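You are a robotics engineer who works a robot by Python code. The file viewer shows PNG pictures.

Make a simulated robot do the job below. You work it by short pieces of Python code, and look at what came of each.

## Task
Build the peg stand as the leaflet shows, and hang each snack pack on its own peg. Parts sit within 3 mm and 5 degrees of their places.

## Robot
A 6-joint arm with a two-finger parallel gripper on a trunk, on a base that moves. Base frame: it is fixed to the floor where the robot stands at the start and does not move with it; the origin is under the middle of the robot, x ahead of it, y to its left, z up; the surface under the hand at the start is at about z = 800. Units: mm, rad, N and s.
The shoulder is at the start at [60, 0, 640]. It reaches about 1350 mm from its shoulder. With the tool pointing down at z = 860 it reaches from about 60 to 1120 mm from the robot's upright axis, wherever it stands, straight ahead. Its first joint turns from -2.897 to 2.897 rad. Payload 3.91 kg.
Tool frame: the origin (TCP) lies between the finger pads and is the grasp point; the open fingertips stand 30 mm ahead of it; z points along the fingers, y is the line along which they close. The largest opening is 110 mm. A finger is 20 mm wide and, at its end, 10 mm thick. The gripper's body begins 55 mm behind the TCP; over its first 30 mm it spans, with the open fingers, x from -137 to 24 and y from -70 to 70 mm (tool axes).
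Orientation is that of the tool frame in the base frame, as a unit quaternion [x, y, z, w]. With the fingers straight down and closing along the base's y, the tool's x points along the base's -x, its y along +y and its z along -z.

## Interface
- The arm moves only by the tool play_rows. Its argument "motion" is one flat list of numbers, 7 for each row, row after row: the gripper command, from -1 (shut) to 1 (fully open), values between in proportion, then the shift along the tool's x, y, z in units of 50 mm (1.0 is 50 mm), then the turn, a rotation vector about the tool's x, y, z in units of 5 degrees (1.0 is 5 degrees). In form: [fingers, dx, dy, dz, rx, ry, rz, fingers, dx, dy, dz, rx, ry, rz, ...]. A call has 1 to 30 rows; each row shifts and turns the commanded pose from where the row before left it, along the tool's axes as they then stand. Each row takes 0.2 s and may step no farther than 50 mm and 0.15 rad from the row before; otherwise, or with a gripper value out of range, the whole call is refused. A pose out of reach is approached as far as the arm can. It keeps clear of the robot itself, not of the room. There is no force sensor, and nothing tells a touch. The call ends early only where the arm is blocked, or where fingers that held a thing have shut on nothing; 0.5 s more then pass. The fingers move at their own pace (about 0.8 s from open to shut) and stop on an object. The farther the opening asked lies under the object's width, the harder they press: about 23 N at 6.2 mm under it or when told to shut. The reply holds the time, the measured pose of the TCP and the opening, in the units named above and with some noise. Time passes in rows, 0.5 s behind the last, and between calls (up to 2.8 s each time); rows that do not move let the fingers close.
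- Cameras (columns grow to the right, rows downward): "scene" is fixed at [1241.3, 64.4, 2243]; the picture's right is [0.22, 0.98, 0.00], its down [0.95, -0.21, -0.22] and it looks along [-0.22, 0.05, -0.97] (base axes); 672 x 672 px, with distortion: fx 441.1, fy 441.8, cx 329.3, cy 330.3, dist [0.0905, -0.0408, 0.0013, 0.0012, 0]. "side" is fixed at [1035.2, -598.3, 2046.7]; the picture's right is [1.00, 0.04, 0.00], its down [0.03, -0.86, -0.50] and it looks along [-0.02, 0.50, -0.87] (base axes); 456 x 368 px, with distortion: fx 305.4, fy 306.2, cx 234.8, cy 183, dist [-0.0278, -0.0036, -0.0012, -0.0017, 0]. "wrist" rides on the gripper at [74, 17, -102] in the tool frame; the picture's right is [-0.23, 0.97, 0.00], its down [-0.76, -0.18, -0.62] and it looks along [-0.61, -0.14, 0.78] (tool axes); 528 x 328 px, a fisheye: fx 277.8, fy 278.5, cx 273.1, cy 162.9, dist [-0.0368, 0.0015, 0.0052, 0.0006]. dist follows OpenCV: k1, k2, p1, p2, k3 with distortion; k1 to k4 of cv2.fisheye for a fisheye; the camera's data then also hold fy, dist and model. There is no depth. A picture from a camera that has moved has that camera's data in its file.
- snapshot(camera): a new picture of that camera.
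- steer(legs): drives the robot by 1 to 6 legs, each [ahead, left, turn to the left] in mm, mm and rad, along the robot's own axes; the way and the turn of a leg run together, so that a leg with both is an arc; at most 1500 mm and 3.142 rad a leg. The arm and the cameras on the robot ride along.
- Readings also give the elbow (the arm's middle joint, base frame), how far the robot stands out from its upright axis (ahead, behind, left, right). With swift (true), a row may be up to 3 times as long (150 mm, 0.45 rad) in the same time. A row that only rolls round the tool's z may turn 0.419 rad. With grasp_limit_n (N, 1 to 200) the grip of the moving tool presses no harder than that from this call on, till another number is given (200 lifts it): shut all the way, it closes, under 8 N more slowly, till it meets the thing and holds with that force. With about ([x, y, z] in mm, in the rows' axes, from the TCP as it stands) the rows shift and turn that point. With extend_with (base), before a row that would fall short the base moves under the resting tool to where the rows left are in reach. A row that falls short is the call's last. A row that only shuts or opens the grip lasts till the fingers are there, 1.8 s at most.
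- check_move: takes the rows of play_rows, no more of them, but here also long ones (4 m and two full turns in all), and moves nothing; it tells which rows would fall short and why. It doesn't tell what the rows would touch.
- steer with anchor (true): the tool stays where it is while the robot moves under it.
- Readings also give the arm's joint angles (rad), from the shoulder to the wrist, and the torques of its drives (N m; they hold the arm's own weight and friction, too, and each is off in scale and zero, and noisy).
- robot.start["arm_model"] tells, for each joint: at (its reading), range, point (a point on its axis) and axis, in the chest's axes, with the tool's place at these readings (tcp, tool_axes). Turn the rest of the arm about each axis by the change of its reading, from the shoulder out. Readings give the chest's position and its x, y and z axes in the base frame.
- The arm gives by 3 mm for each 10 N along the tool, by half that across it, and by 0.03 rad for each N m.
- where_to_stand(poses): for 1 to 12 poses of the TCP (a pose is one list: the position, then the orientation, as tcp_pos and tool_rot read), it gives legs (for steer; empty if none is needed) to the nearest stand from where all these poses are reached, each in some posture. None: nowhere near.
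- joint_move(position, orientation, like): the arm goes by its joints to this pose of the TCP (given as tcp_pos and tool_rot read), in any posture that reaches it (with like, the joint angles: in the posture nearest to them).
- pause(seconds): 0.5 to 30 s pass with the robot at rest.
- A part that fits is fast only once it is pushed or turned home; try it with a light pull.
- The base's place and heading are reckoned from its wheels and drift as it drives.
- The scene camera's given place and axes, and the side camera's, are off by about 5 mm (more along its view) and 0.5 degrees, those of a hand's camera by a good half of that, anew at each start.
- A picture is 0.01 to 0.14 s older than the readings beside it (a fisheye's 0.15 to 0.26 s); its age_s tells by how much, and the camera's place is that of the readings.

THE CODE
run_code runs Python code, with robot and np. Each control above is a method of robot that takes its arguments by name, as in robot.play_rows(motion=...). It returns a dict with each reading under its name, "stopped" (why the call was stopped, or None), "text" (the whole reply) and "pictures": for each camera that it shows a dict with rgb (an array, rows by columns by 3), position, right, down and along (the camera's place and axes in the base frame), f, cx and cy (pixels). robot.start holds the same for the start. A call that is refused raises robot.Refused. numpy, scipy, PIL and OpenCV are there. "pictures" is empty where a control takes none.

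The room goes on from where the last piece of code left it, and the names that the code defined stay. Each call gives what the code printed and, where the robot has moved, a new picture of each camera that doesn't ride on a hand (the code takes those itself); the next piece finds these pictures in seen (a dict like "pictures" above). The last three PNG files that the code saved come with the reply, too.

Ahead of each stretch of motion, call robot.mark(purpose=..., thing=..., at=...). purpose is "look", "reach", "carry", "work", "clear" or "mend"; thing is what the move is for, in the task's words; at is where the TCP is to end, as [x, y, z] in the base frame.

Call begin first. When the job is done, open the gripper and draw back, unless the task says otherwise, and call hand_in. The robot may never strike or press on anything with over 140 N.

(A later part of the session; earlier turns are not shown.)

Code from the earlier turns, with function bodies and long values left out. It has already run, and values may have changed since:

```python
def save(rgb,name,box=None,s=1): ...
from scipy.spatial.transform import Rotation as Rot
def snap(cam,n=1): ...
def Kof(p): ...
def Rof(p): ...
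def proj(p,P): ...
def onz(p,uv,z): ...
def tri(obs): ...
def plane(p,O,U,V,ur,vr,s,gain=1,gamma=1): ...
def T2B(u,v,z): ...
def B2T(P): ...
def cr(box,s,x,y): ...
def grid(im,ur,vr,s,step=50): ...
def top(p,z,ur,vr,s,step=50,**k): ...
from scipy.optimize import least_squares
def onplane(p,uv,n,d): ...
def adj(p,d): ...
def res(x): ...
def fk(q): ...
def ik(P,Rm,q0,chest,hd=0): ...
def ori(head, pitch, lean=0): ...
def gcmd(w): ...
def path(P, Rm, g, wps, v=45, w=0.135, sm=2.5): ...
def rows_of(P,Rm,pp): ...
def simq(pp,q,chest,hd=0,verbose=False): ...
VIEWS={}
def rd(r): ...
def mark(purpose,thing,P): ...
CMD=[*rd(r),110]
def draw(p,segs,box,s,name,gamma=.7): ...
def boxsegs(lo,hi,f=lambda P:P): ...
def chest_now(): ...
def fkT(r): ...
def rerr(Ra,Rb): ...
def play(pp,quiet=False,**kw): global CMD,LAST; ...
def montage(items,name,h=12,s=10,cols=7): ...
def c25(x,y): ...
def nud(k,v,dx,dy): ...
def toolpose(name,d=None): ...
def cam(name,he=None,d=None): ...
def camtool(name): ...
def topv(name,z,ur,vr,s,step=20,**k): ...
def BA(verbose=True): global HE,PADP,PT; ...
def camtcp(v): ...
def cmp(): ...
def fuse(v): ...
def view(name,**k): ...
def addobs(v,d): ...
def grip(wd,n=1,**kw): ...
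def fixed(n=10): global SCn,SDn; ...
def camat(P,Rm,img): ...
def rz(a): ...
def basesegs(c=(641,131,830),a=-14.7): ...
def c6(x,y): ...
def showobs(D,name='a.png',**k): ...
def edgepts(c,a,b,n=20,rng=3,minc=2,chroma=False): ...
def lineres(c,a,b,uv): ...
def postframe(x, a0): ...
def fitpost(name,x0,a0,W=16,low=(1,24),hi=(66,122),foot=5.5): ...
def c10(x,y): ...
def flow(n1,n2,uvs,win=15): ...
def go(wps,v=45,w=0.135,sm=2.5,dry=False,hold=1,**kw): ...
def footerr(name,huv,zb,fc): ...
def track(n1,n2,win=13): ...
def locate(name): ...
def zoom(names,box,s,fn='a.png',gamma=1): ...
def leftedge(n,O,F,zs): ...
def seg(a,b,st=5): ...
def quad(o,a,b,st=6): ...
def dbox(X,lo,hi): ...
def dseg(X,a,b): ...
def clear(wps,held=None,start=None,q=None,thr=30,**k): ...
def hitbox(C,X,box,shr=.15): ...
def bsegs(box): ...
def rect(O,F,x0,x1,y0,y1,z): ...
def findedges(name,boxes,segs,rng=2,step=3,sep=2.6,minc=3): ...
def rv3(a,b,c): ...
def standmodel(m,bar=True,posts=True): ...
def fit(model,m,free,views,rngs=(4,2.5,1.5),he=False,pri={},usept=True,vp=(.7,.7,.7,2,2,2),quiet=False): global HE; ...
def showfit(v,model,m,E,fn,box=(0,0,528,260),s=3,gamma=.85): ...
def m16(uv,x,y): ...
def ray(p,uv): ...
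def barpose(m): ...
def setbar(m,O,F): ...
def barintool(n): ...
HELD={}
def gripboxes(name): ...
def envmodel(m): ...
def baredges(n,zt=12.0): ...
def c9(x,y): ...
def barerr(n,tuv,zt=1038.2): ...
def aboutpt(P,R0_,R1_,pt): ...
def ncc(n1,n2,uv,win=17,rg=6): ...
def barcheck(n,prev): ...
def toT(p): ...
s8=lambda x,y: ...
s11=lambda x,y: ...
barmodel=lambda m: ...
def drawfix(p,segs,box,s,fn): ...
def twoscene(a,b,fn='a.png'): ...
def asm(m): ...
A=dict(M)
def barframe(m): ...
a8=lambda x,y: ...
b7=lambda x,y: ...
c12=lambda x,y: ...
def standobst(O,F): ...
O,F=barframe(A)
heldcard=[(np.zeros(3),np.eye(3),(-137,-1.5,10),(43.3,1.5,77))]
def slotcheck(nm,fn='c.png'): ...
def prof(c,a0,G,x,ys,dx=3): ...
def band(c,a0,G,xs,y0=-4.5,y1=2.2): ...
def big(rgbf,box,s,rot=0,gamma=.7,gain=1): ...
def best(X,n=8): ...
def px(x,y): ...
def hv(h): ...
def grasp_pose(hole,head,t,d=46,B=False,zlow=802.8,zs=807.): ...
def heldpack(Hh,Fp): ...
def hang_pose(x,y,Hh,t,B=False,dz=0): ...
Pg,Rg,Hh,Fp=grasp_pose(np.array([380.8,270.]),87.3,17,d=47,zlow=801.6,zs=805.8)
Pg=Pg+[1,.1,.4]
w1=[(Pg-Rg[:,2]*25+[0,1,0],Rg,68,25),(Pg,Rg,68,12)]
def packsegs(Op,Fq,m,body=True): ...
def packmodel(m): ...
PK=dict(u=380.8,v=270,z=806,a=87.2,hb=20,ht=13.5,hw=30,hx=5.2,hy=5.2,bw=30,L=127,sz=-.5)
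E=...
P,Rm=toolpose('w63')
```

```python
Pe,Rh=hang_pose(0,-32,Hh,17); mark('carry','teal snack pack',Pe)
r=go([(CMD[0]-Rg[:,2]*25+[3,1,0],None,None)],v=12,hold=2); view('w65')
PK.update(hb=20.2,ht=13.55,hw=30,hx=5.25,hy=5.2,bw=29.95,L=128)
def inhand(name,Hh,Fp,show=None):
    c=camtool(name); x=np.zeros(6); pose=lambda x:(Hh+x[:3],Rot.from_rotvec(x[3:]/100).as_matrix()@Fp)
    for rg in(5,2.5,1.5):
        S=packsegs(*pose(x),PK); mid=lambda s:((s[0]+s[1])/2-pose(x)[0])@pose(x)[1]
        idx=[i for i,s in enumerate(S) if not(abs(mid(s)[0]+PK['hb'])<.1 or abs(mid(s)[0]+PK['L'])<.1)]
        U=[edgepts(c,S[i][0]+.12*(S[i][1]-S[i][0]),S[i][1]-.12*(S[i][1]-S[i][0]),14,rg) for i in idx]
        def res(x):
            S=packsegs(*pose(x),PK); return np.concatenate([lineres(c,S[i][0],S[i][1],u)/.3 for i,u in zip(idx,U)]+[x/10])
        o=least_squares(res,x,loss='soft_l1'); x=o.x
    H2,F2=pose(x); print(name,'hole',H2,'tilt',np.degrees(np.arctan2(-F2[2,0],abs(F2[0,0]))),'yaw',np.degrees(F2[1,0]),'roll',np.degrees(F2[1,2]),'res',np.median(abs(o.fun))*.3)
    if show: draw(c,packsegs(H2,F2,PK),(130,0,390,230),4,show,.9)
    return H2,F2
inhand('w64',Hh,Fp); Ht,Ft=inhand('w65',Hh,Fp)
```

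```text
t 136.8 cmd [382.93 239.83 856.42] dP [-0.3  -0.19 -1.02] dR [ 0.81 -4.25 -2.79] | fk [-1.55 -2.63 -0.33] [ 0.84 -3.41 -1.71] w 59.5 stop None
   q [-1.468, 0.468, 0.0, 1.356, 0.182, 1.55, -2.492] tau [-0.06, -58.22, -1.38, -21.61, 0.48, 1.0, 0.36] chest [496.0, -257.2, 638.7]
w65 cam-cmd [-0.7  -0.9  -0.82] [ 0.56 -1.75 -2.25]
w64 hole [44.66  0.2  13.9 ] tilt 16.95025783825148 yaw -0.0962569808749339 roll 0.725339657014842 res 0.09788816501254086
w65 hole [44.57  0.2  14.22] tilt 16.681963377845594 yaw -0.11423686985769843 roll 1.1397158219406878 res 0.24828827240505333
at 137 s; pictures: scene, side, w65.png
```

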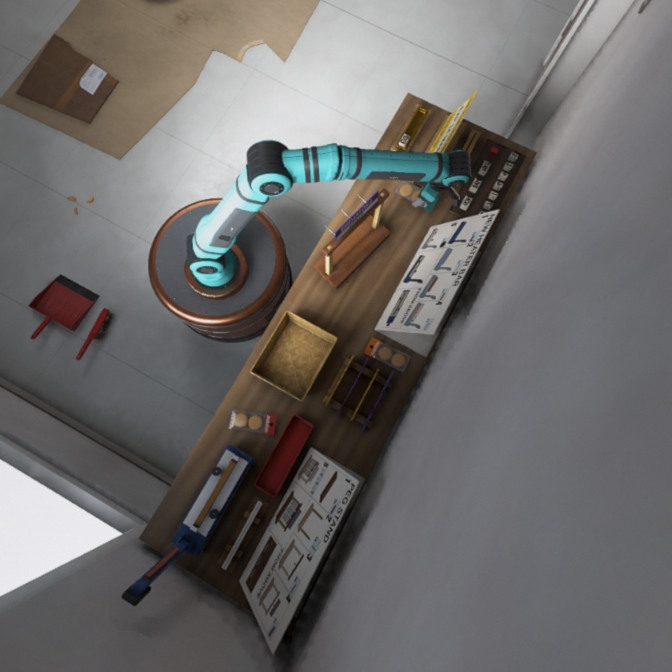

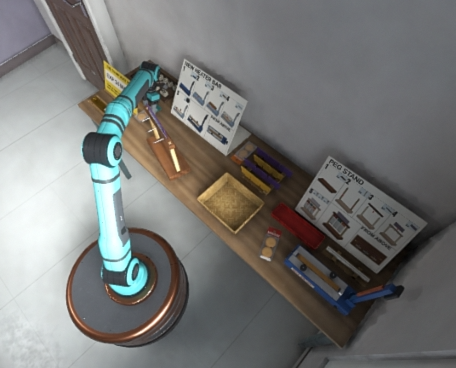

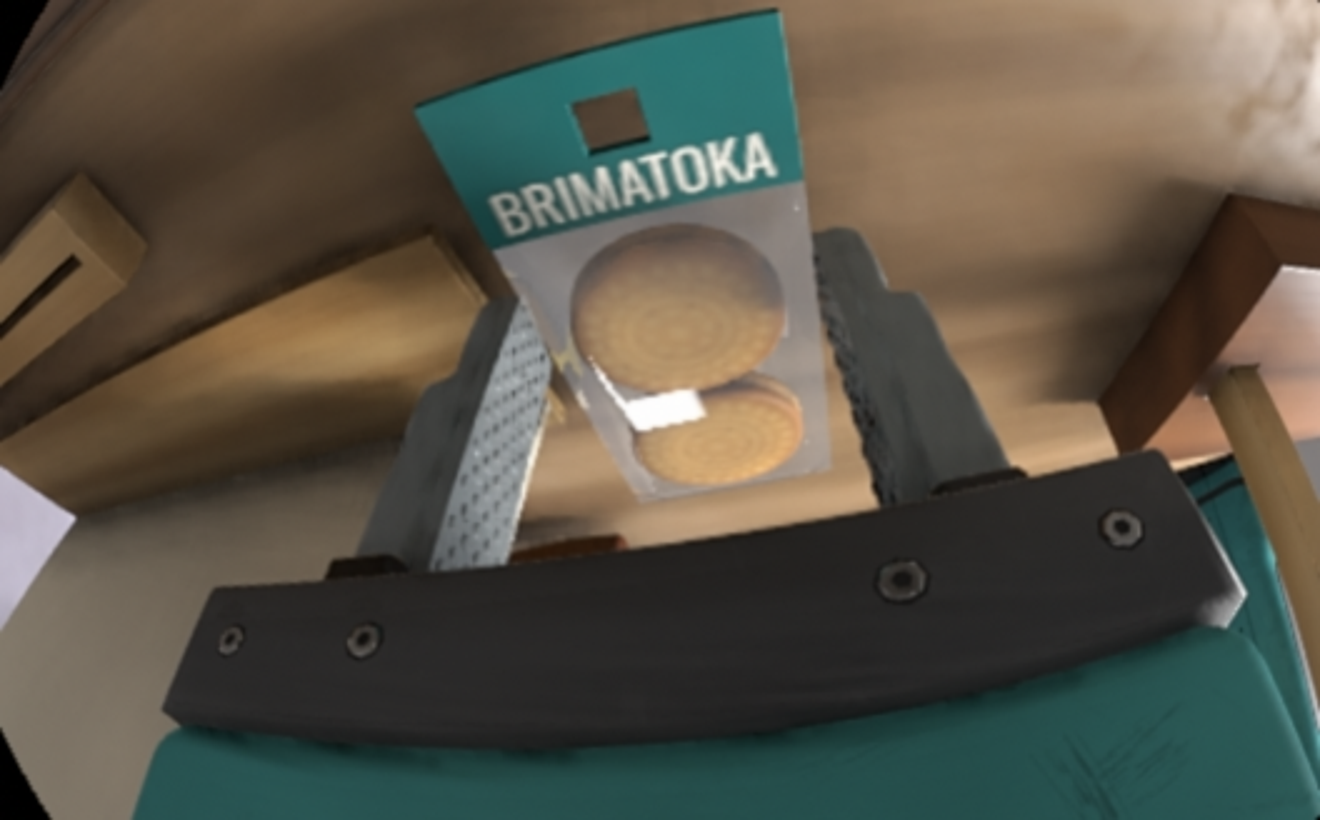

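```python
Ht=np.array([44.6,.2,14.0]); Ft=Fp.copy()
Ph,Rh=hang_pose(0,-88,Ht,17,dz=3); Ph=Ph+[1.5,0,.4]; print(Ph)
w2=[(np.array([405,250,930.]),ori(87,-14),None),(np.array([425,170,1030.]),ori(85,10),None),(np.array([455,45,1035.]),ori(80,45),None),(np.array([560,-5,995.]),ori(77,68),None),(Ph-F[:,1]*15,Rh,None),(Ph,Rh,None,15)]
q,s=clear(w2,heldpack(Ht,Ft),thr=45,v=40)
```

```text
[639.8    8.88 989.11]
rows 19 err 0.0000 end [-1.78 -0.36  2.31 -1.41  1.12 -1.28] maxstep [0.06 0.08 0.11 0.16 0.08 0.14] margin [0.97 1.11 0.25 1.45 0.41 0.5 ]
   clear: {'fore/postA': (42.8, 0), 'cam/leaf2': (43.5, 0), 'body/sign': (3.6, 1), 'brk/sign': (40.3, 0), 'wrist/sign': (18.3, 0), 'held/sign': (23.8, 0), 'fing/table': (31.0, 0), 'held/table': (28.7, 0), 'fore/bar': (34.2, 0), 'fore/card': (24.8, 0), 'held/foot': (31.1, 0), 'held/pegs': (26.6, 18), 'fing/pegs': (41.3, 18)}
at 137 s; pictures: none, as the robot has not moved
```

```python
w2=[(np.array([400,272,955.]),Rg,None,30),(np.array([425,190,1045.]),ori(85,8),None),(np.array([455,50,1040.]),ori(80,45),None),(np.array([560,-5,995.]),ori(77,68),None),(Ph-F[:,1]*15,Rh,None),(Ph,Rh,None,15)]
q,s=clear(w2,heldpack(Ht,Ft),thr=45,v=40)
```

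```text
rows 21 err 0.0000 end [-1.78 -0.36  2.31 -1.41  1.12 -1.28] maxstep [0.06 0.08 0.11 0.16 0.09 0.15] margin [0.98 1.11 0.25 1.45 0.31 0.5 ]
   clear: {'fore/postA': (41.6, 0), 'cam/leaf2': (42.6, 0), 'body/sign': (9.5, 0), 'brk/sign': (39.0, 0), 'wrist/sign': (17.6, 0), 'held/sign': (22.5, 0), 'fing/table': (29.2, 0), 'held/table': (27.3, 0), 'fore/bar': (33.0, 0), 'fore/card': (24.3, 0), 'held/foot': (29.1, 0), 'held/pegs': (26.6, 20), 'fing/pegs': (41.3, 20)}
at 137 s; pictures: none, as the robot has not moved
```

```python
r=go(w2,v=40,hold=3); view('w66'); inhand('w66',Ht,Ft)
```

```text
t 141.7 cmd [639.8    8.88 989.11] dP [-0.16 -0.19  0.99] dR [-3.4  -2.39  1.19] | fk [-4.77 -2.78  1.42] [ 0.32 -5.14  0.5 ] w 59.5 stop None
   q [-1.792, -0.353, 0.0, 2.309, -1.414, 1.127, -1.281] tau [-0.56, -3.03, -1.55, -22.35, -0.77, 0.95, 0.23] chest [493.8, -257.7, 640.1]
w66 cam-cmd [-1.21 -0.62 -0.52] [ 0.87 -3.75  1.32]
w66 hole [45.2  -0.11 14.66] tilt 16.503688096193155 yaw -0.3234200005654242 roll 0.4640467218415495 res 0.26808392201239906
at 142 s; pictures: scene, side, w66.png
```

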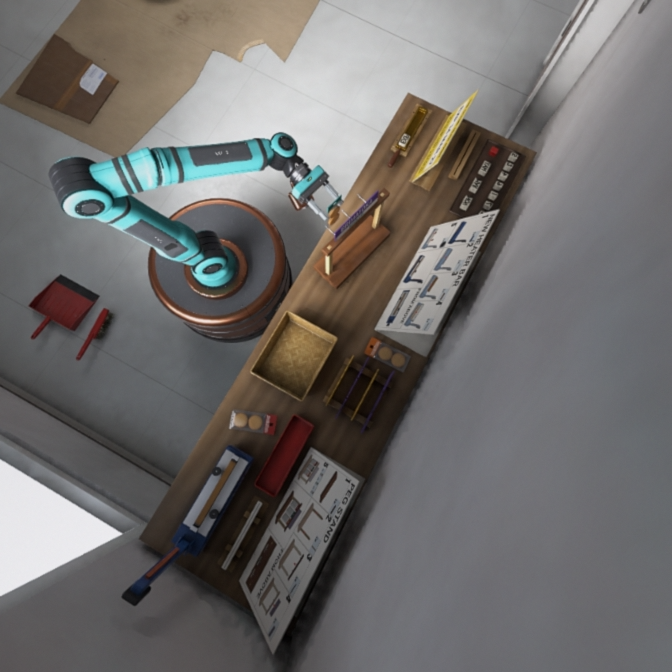

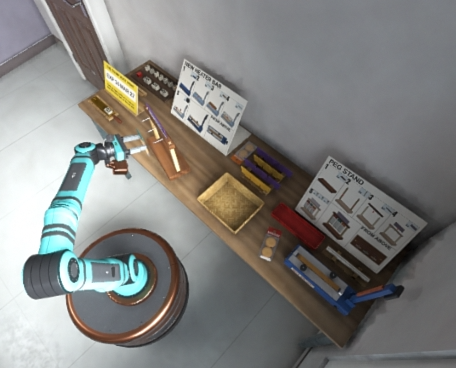

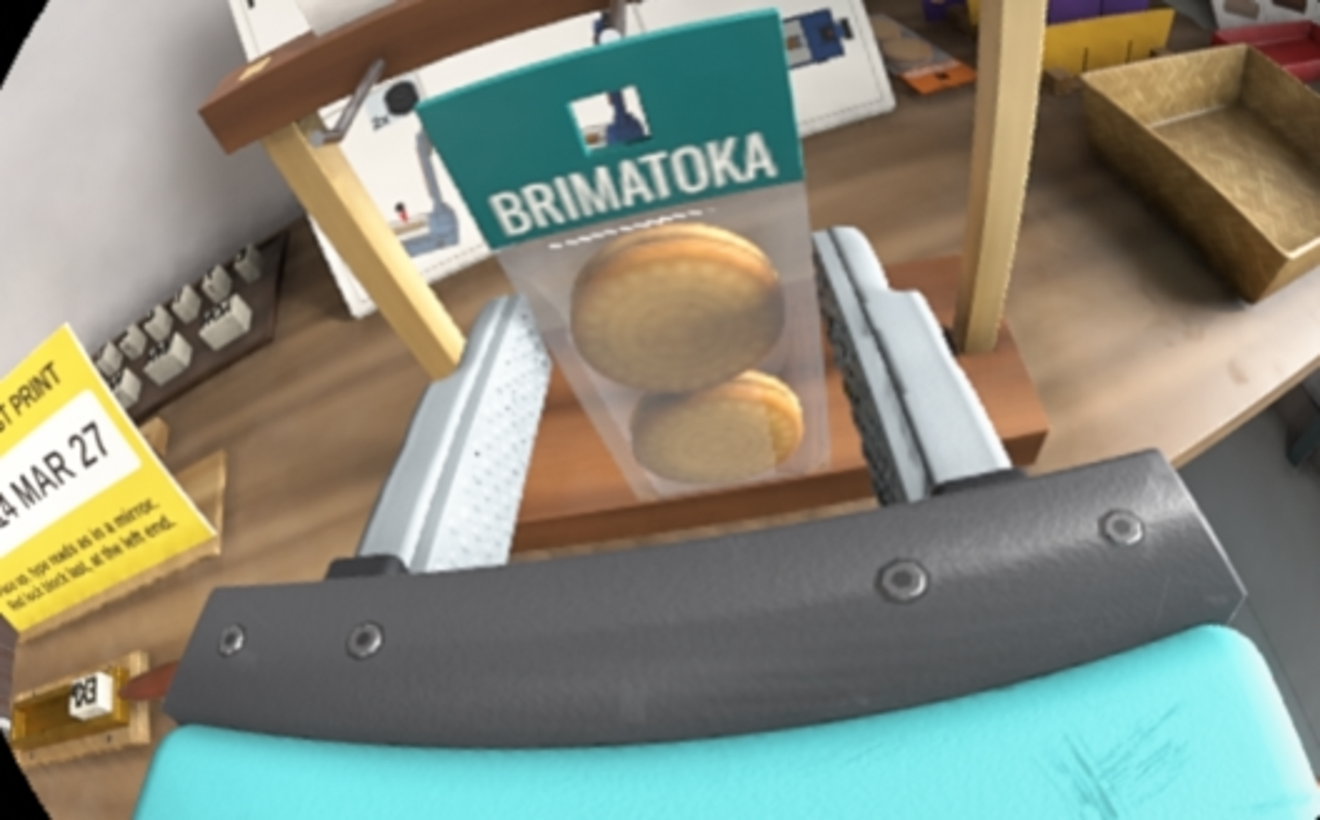

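```python
HELD['w66']=[(Ht,Ft,(-132,-32,-8),(15,32,8))]
A4=dict(A); E=fit(asm,A4,['du','dv','da','rz'],['w66'],pri={'du':(A['du'],.7),'dv':(A['dv'],1),'da':(A['da'],.3),'rz':(A['rz'],.5)},usept=False,vp=(1.5,1.5,1.2,3,3,3))
showfit('w66',asm,A4,E,'a.png')
O4,F4=barframe(A4); c=cam('w66')
def pegsegs(O,F,zt=4,y1=-49.5,y2=-57.5,z0=-14.5): return [(O+F@[x,-12,z0],O+F@[x,y1,z0],(255,0,0)) for x in(-70,0,70)]+[(O+F@[x,y1,z0],O+F@[x,y2,z0+zt],(0,255,0)) for x in(-70,0,70)]
draw(c,pegsegs(O4,F4),(100,0,280,75),7.5,'b.png',1); save(c['rgb'],'c.png',(100,0,280,75),7.5)
P,Rm=toolpose('w66'); print((P+Rm@Ht-O4)@F4)
```

```text
du=0.99(0.40) dv=-1.47(1.12) da=-1.17(0.36) rz=1038.82(0.44) | med res 0.28
   w66 377 [-0.14 -1.8  -0.61  6.33  6.9   5.55] tcp [638.97   6.67 988.73]
[  3.08 -88.15 -10.84]
at 142 s; pictures: a.png, b.png, c.png
```

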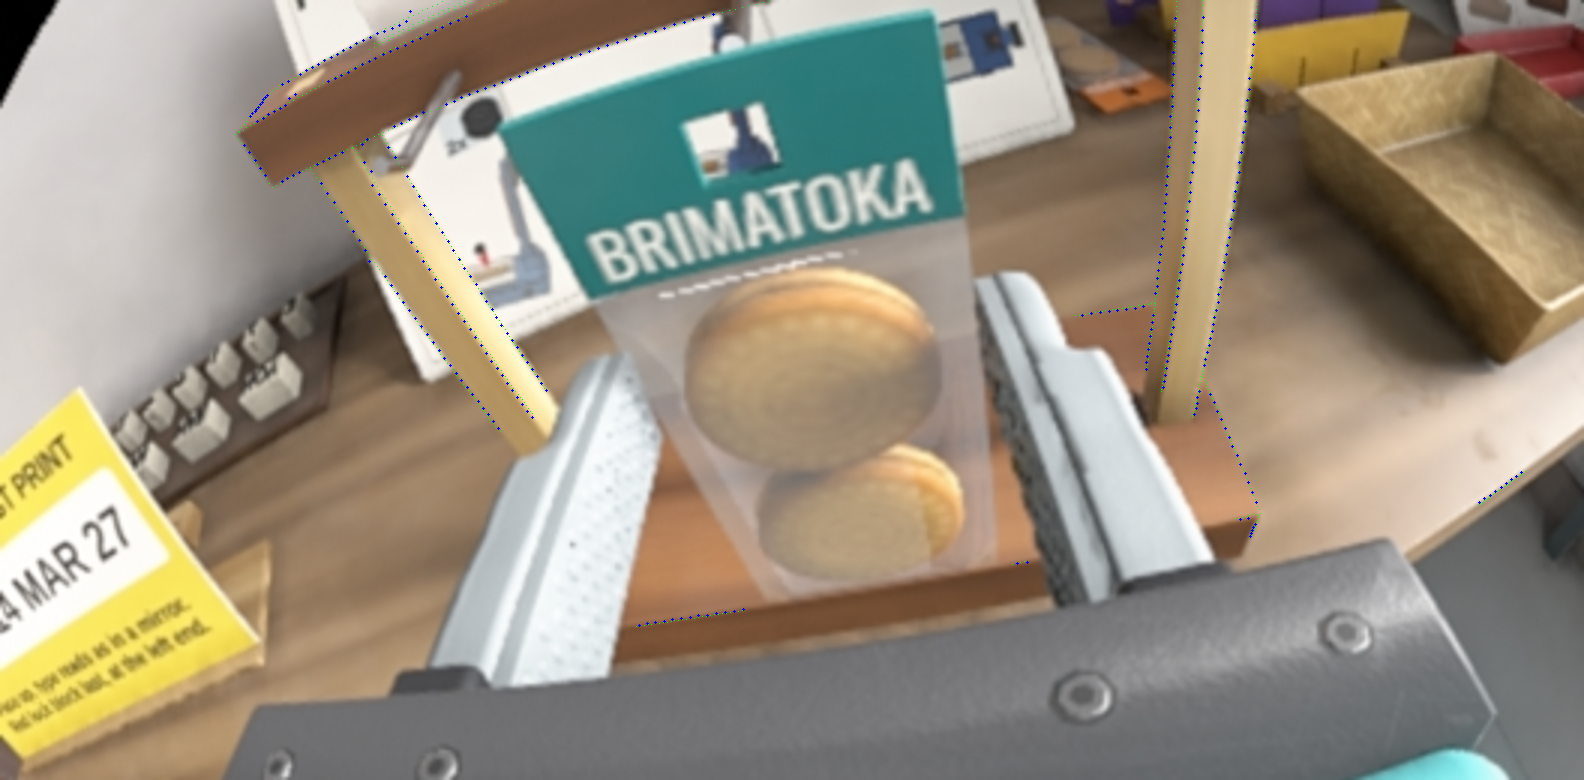

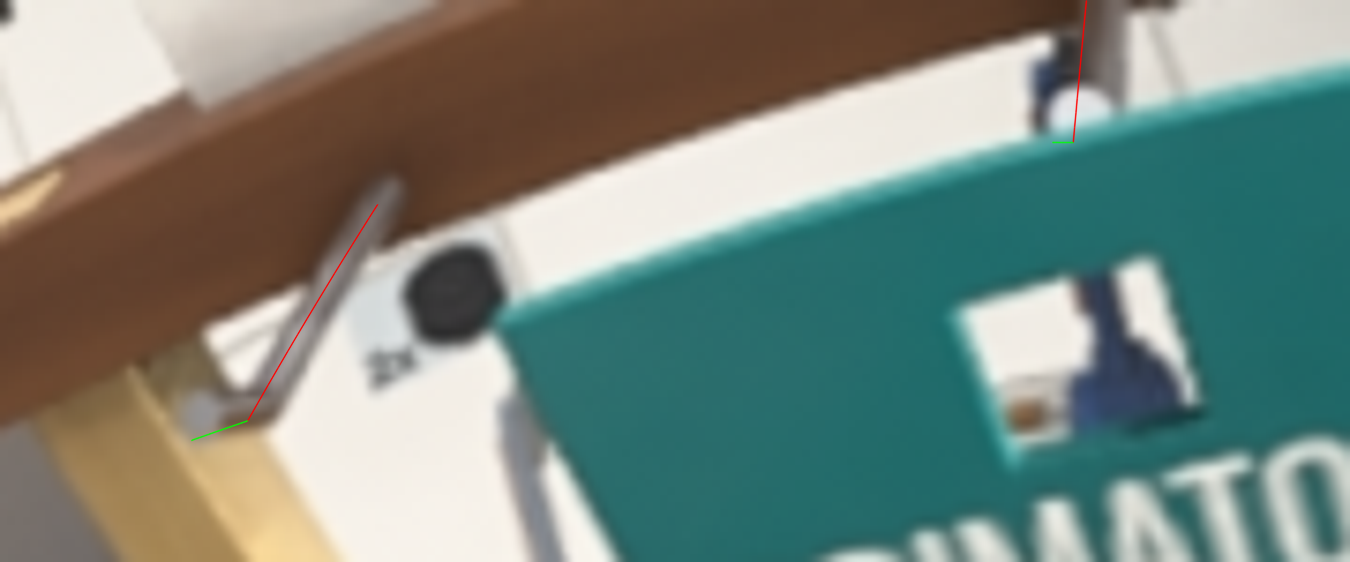

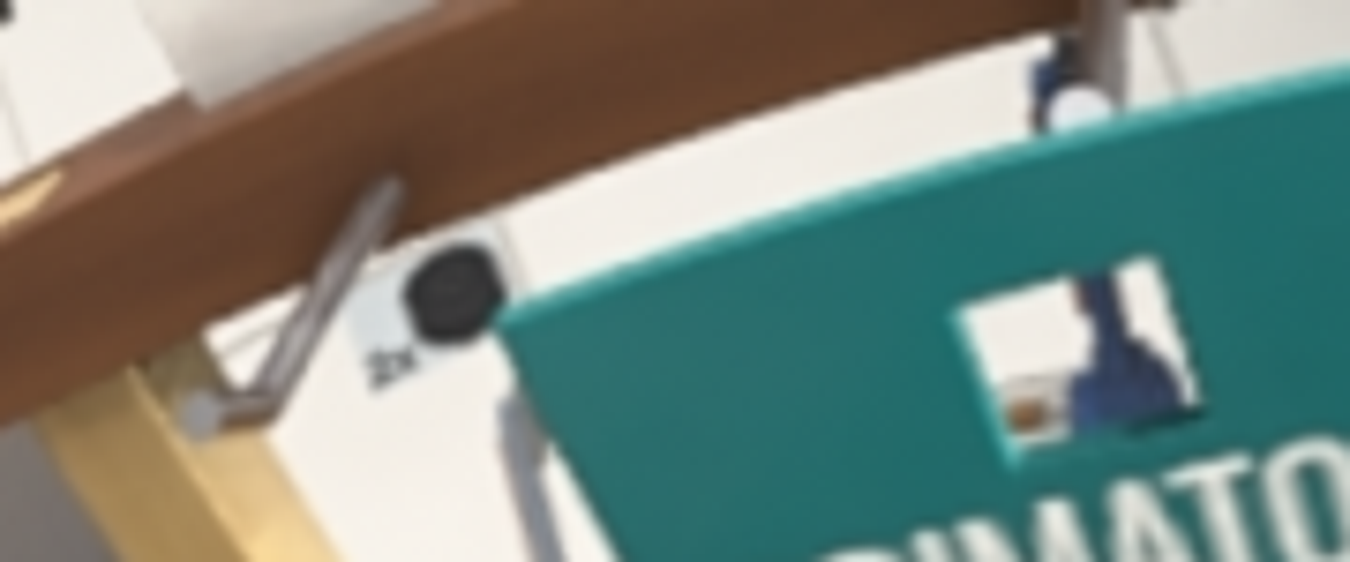

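```python
bb=(100,0,280,75)
def onbar(c,uv,O,F,ax,val): return (onplane(c,uv,F[:,ax],F[:,ax]@O+val)-O)@F
for nm,p,y in[('root',(388,187),-12),('bend',(262,410),-49),('tip',(203,412),-56.5),('mtip',(1081,115),-56.5),('mrod',(1104,30),-37)]:
    print(nm,onbar(c,cr(bb,7.5,*p),O4,F4,1,y),onbar(c,cr(bb,7.5,*p),O4,F4,0,-70) if nm[0]!='m' else '')
c5=cam('w55'); b5=(270,20,350,50); save(c5['rgb'],'a.png',b5,14)
A5=dict(A); HELD['w55']=heldcard
for nm,p,z in[('bend',(826,81),-12.5),('tip',(853,84),-8.5),('root',(696,104),0),('slot',(638,60),0)]: print(nm,onbar(c5,c25(*p),O,F,2,z))
print(F4,(P+Rm@Ht-O4)@F4, np.degrees(Rot.from_matrix(F4.T@Rm@Ft@np.array([[0,0,1],[-1,0,0],[0,-1,0]])).as_rotvec()))
```

```text
root [-68.15 -12.   -13.27] [-70.    -8.43 -14.5 ]
bend [-68.58 -49.   -14.37] [-70.   -46.86 -15.33]
tip [-68.33 -56.5   -9.09] [-70.   -54.11 -10.12]
mtip [  2.24 -56.5   -9.48] 
mrod [  2.84 -37.   -11.25] 
bend [ 71.58 -50.31 -12.5 ]
tip [ 70.67 -57.34  -8.5 ]
root [ 74.73 -12.46   0.  ]
slot [90.51 -0.3   0.  ]
[[ 0.97  0.26 -0.  ]
 [-0.26  0.97 -0.01]
 [ 0.    0.01  1.  ]] [  3.08 -88.15 -10.84] [-0.16  0.29  0.88]
at 142 s; pictures: a.png
```

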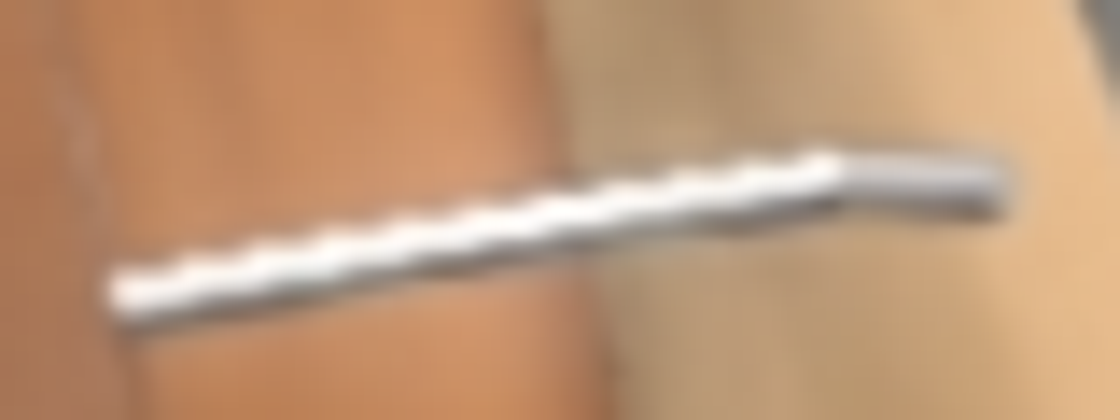

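```python
Fw=rz(-14.9)
r=go([(CMD[0]+Fw@[-.8,26,1.3],None,None)],v=12,hold=3); view('w67'); HELD['w67']=HELD['w66']
save(VIEWS['w67']['rgb'],'a.png',(215,22,275,72),16)
```

```text
t 143.4 cmd [645.71  34.21 990.41] dP [-1.08 -1.6  -0.41] dR [-3.4  -2.39  1.19] | fk [-4.97 -3.12  2.42] [ 0.79 -3.44  2.46] w 59.5 stop None
   q [-1.728, -0.335, 0.0, 2.292, -1.435, 1.066, -1.288] tau [-0.74, -4.56, -1.5, -21.52, -0.72, 0.81, 0.32] chest [493.8, -257.7, 640.1]
w67 cam-cmd [-0.36 -1.81 -1.01] [-0.2  -3.94  0.84]
at 143 s; pictures: scene, side, w67.png, a.png
```

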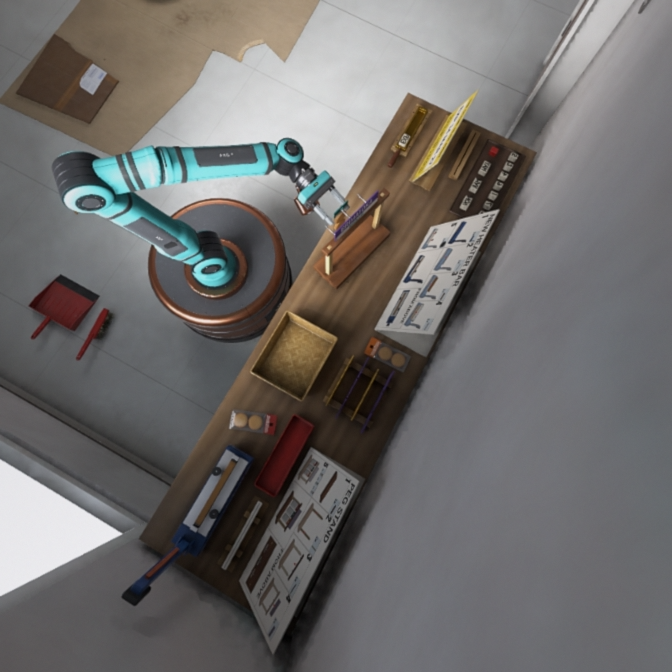

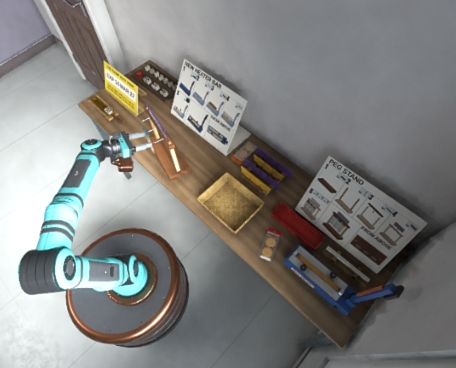

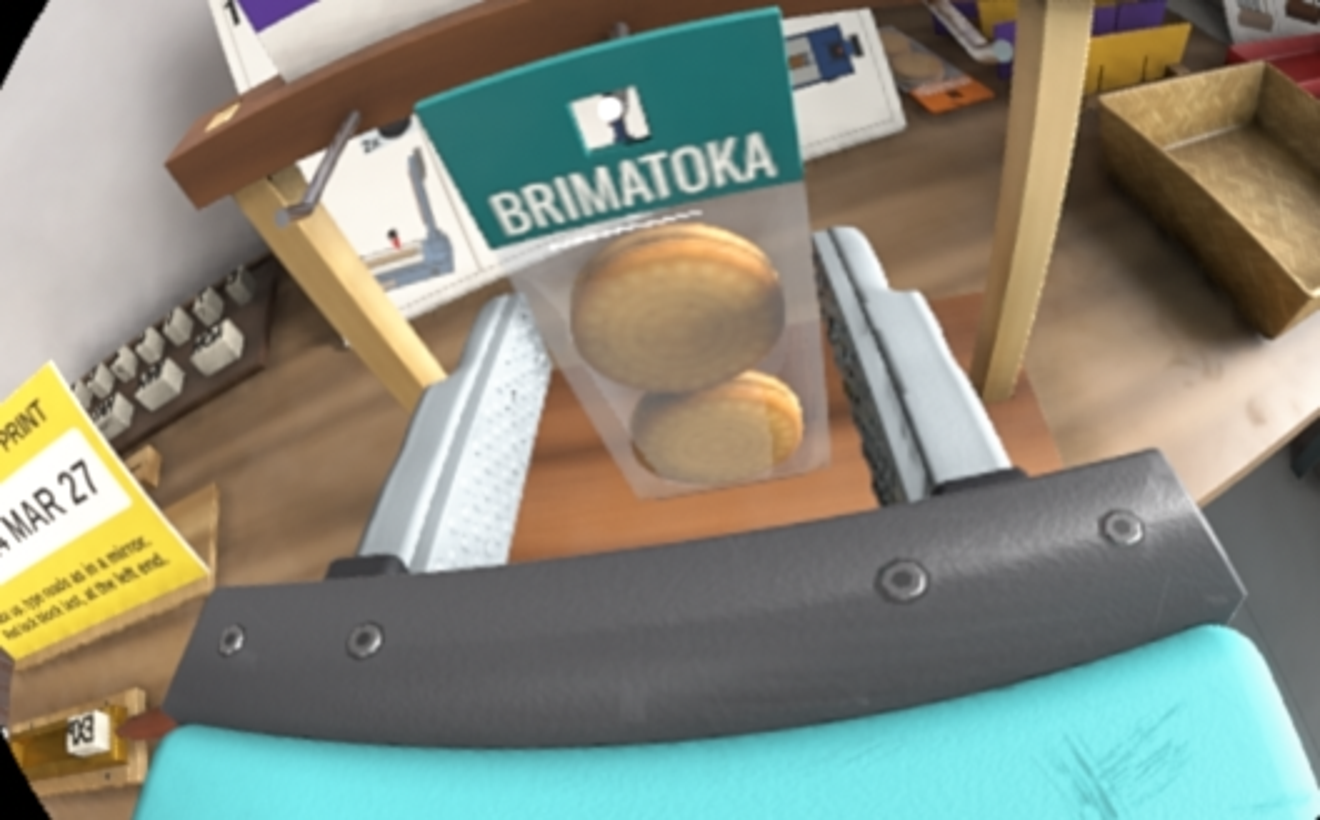

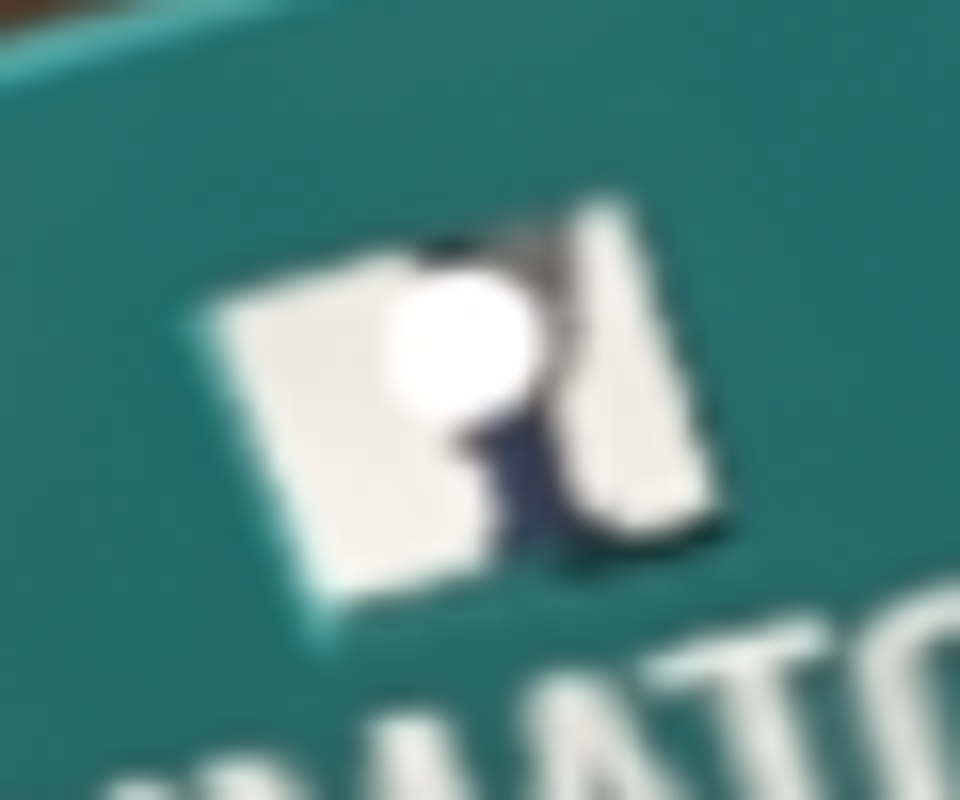

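```python
ct=camtool('w67'); U=np.array([c25(284,217),cr((215,22,275,72),16,462,348),c25(1002,52)])
# stand axes in tool frame: x along bar, y back, z up
Gs=np.array([-Ft[:,1],-Ft[:,2],Ft[:,0]]).T
def res(x):
    e=Rot.from_rotvec([0,x[3],x[4]]).as_matrix()[:,0]; return (proj(ct,np.array([Ht+Gs@(x[:3]+k*70*e) for k in(-1,0,1)]))-U).ravel()
o=least_squares(res,[0,5,0,0,0]); print(o.x[:3],np.degrees(o.x[3:]),o.fun)
A5=dict(A4); E=fit(asm,A5,['du','dv','da','rz'],['w66','w67'],pri={'du':(A['du'],1),'dv':(A['dv'],1.5),'da':(A['da'],.5),'rz':(A['rz'],.5)},usept=False,vp=(1.5,1.5,1.2,4,4,4))
O5,F5=barframe(A5); P,Rm=toolpose('w67'); print((P+Rm@Ht-O5)@F5)
```

```text
[-0.59  5.67 -0.73] [ 0.08 -0.31] [-0.06 -0.13  0.06  0.24 -0.01 -0.13]
du=0.71(0.32) dv=-1.12(0.84) da=-1.28(0.23) rz=1038.38(0.35) | med res 0.28
   w66 374 [ 0.2  -1.58 -0.87  5.7   6.84  7.53] tcp [639.31   6.9  988.47]
   w67 346 [ 1.84 -0.41  0.73  7.92  9.04 13.43] tcp [646.83  32.1  990.44]
[  4.42 -61.88  -8.95]
at 143 s; pictures: none, as the robot has not moved
```

```python
Fw=rz(-14.7); P0=CMD[0].copy()
r=go([(P0+Fw@[-.6,5,-1.2],None,None,5),(P0+Fw@[-.6,13,-4.5],None,None,5),(P0+Fw@[-.6,30,-5.8],None,None,8),(P0+Fw@[-.6,31,-8],None,None,3)],sm=1,hold=3); view('w68'); HELD['w68']=HELD['w66']
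save(VIEWS['w68']['rgb'],'a.png',(205,22,285,102),12); inhand('w68',Ht,Ft)
```

```text
t 145.5 cmd [653.    64.35 982.41] dP [-0.8  -1.38  0.19] dR [-4.24 -3.76  0.05] | fk [-4.4  -3.34  3.43] [ 1.   -4.54  0.11] w 59.5 stop None
   q [-1.656, -0.304, 0.0, 2.283, -1.471, 1.0, -1.272] tau [-0.38, -7.07, -1.66, -21.83, -0.8, 1.01, 0.25] chest [493.8, -257.6, 640.1]
w68 cam-cmd [-0.19 -1.72 -0.11] [-1.42 -2.13  1.89]
w68 hole [45.25 -0.07 14.91] tilt 16.47550570163733 yaw -0.3394631838313336 roll 1.2100652815581021 res 0.3208097860100712
at 146 s; pictures: scene, side, w68.png, a.png
```

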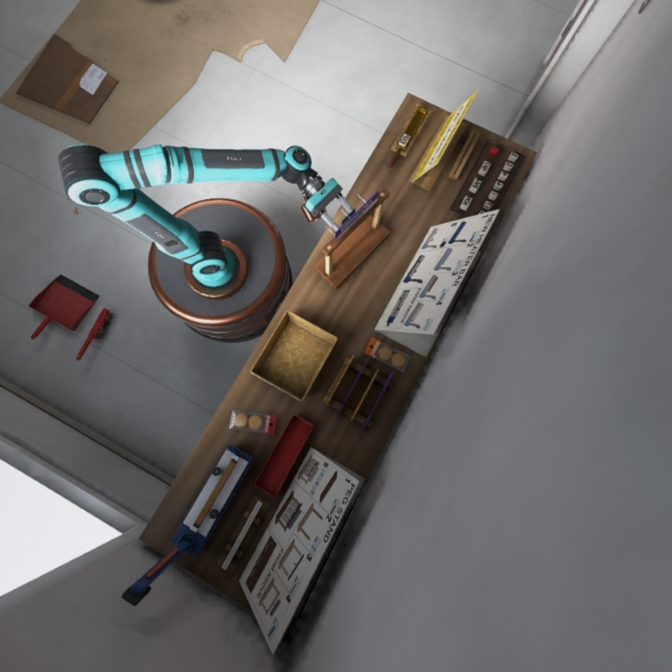

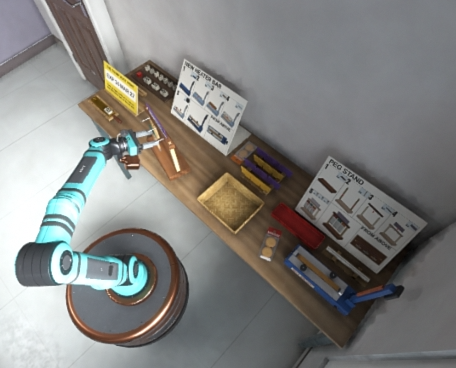

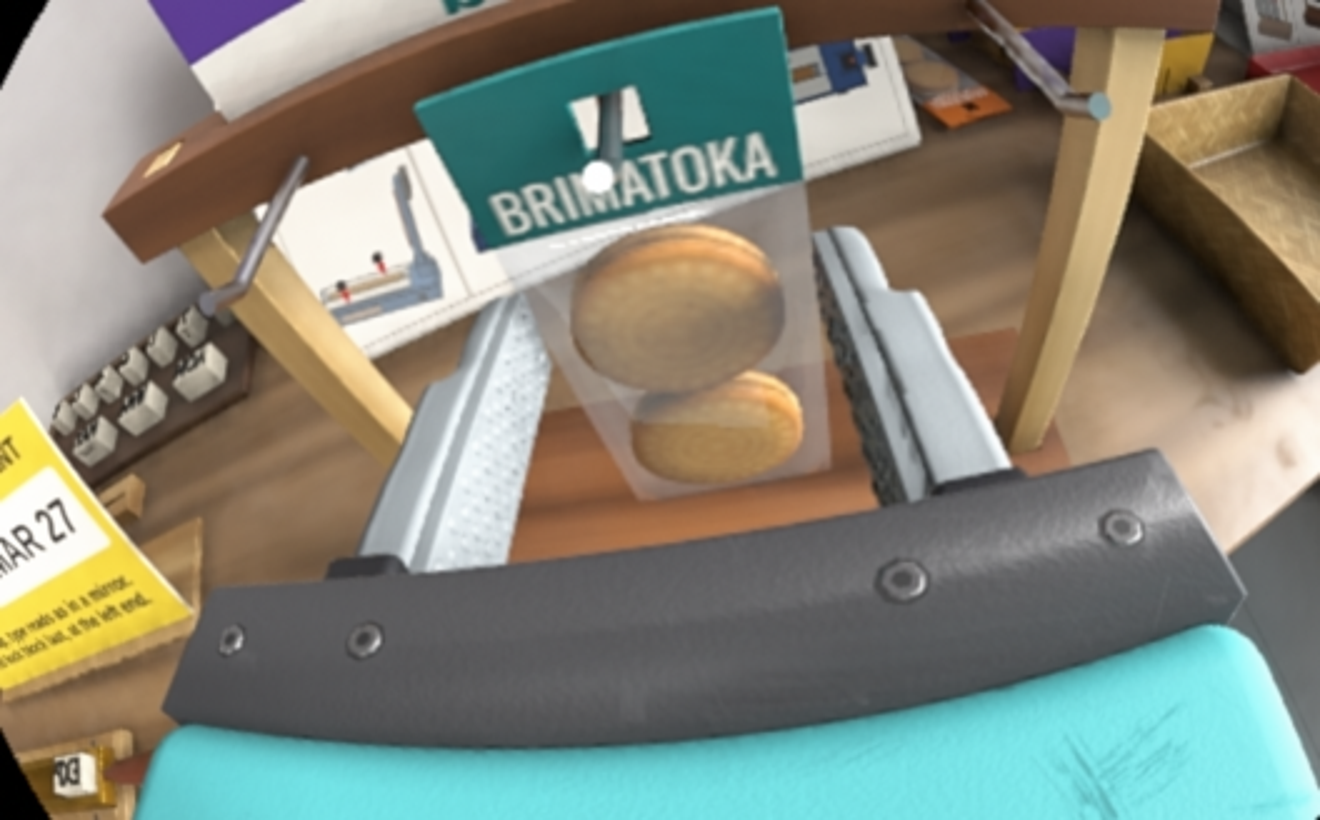

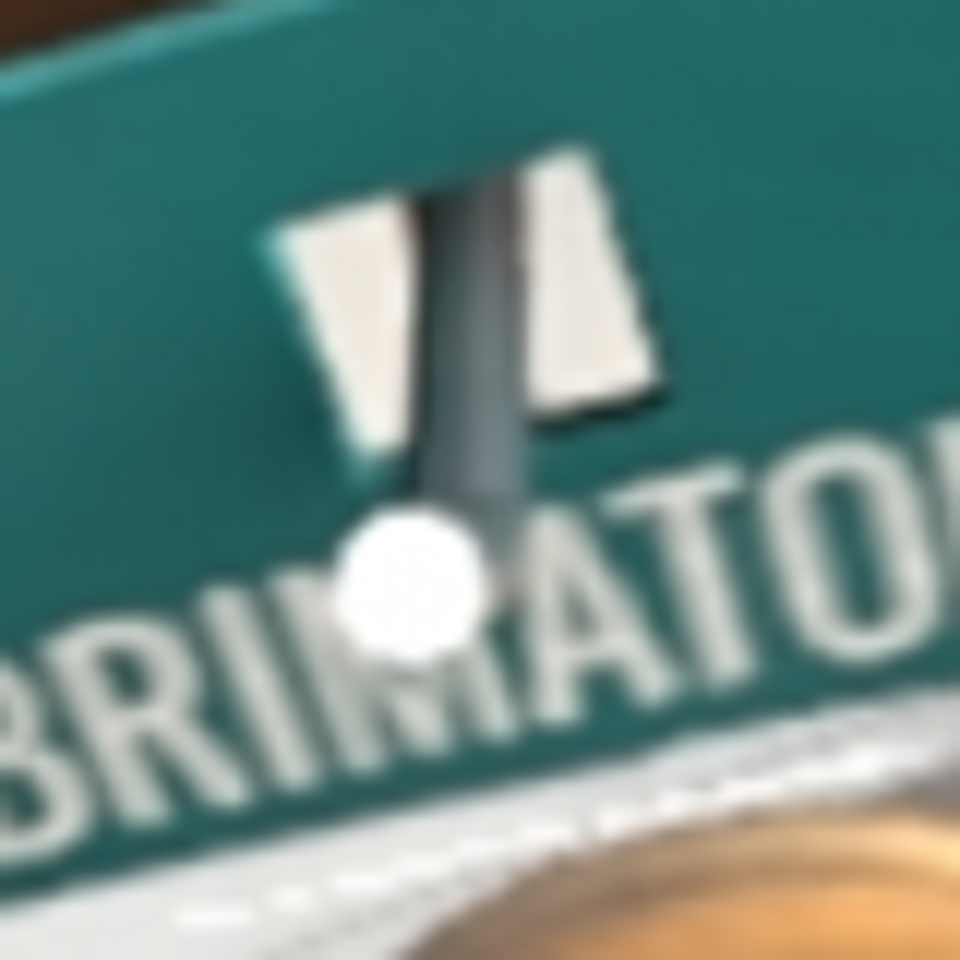

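```python
def tips(U,Hh,Fq,ks=(-1,0,1),x0=(0,0,0)):
    Gs=np.array([-Fq[:,1],-Fq[:,2],Fq[:,0]]).T
    def res(x):
        e=Rot.from_rotvec([0,x[3],x[4]]).as_matrix()[:,0]; return np.r_[(proj(ct,np.array([Hh+Gs@(x[:3]+k*70*e) for k in ks]))-U).ravel(),x[3:]*20]
    o=least_squares(res,[*x0,0,0]); print(o.x[:3],np.degrees(o.x[3:]),o.fun); return o.x[:3]
tips(np.array([c25(208,304),cr((205,22,285,102),12,410,585),c25(1099,106)]),Ht,Ft)
tips(np.array([c25(238,288),c25(1059,100)]),Ht,Ft,(-1,1))
tips(np.array([c25(302,162),c25(979,8)]),Ht,Ft,(-1,1))
A6=dict(A5); E=fit(asm,A6,['du','dv','da','rz','ba'],['w66','w67','w68'],pri={'du':(A['du'],2),'dv':(A['dv'],3),'da':(A['da'],1),'rz':(A['rz'],.5),'ba':(A['ba'],.3)},usept=False,vp=(1.5,1.5,1.2,4,4,4))
O6,F6=barframe(A6); P,Rm=toolpose('w68'); print((P+Rm@Ht-O6)@F6); showfit('w68',asm,A6,E,'a.png')
```

```text
[  0.59 -25.47   7.3 ] [0.22 0.11] [-0.03 -0.1   0.03  0.17  0.   -0.1   0.08  0.04]
[ -0.78 -16.45   2.16] [-0.11  0.07] [-0.   -0.    0.    0.   -0.04  0.02]
[ 0.93 19.56  2.3 ] [ 0.5  -0.24] [ 0.01  0.01 -0.   -0.01  0.18 -0.08]
du=0.48(0.23) dv=-0.58(0.64) da=-1.12(0.16) rz=1038.32(0.33) ba=-14.15(0.10) | med res 0.27
   w66 377 [-0.31 -1.06 -0.63  3.47  7.02  2.8 ] tcp [638.81   7.42 988.72]
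   w67 353 [-0.45  0.27  0.94  6.93  5.23 -2.02] tcp [644.54  32.78 990.64]
   w68 428 [-0.63 -0.17  0.47  7.55  7.38  0.73] tcp [651.87  62.63 982.93]
[  2.05 -31.56 -16.66]
at 146 s; pictures: a.png
```

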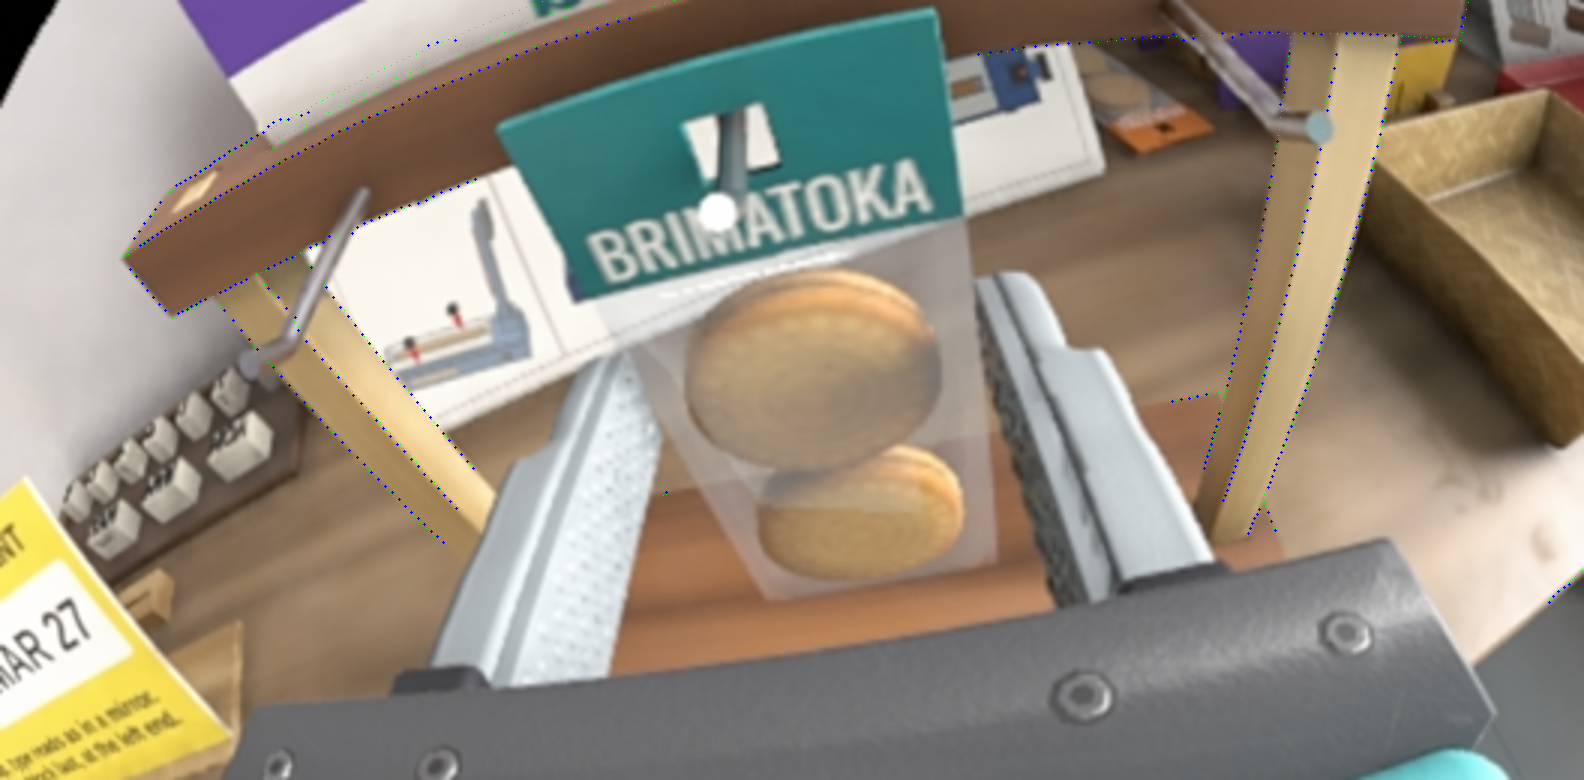

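```python
r=go([(CMD[0]+Fw@[.4,0,-1.1],None,None,3)],sm=1,hold=1)
mark('clear','teal snack pack',CMD[0]+Fw@[0,-55,5])
r=grip(74,3); view('w69')
```

```text
t 146.2 cmd [653.38  64.25 981.31] dP [-1.09 -0.93  0.49] dR [-4.24 -3.76  0.05] | fk [-4.29 -3.3   2.88] [ 0.55 -4.51  0.91] w 59.5 stop None
   q [-1.655, -0.304, 0.0, 2.286, -1.473, 0.998, -1.269] tau [0.63, -7.65, -1.2, -21.61, -0.7, 0.96, 0.28] chest [493.8, -257.6, 640.1]
t 147.2 cmd [653.38  64.25 981.31] dP [ 0.55 -0.67  0.79] dR [-4.24 -3.76  0.05] | fk [-5.07 -2.75  2.16] [-2.17 -5.48  1.6 ] w 74.2 stop None
   q [-1.655, -0.302, 0.0, 2.285, -1.471, 0.997, -1.271] tau [0.18, -6.87, -1.31, -21.75, -0.68, 0.86, 0.35] chest [493.8, -257.6, 640.1]
w69 cam-cmd [-1.71 -0.87  1.27] [-1.78 -2.47  1.1 ]
at 147 s; pictures: scene, side, w69.png
```

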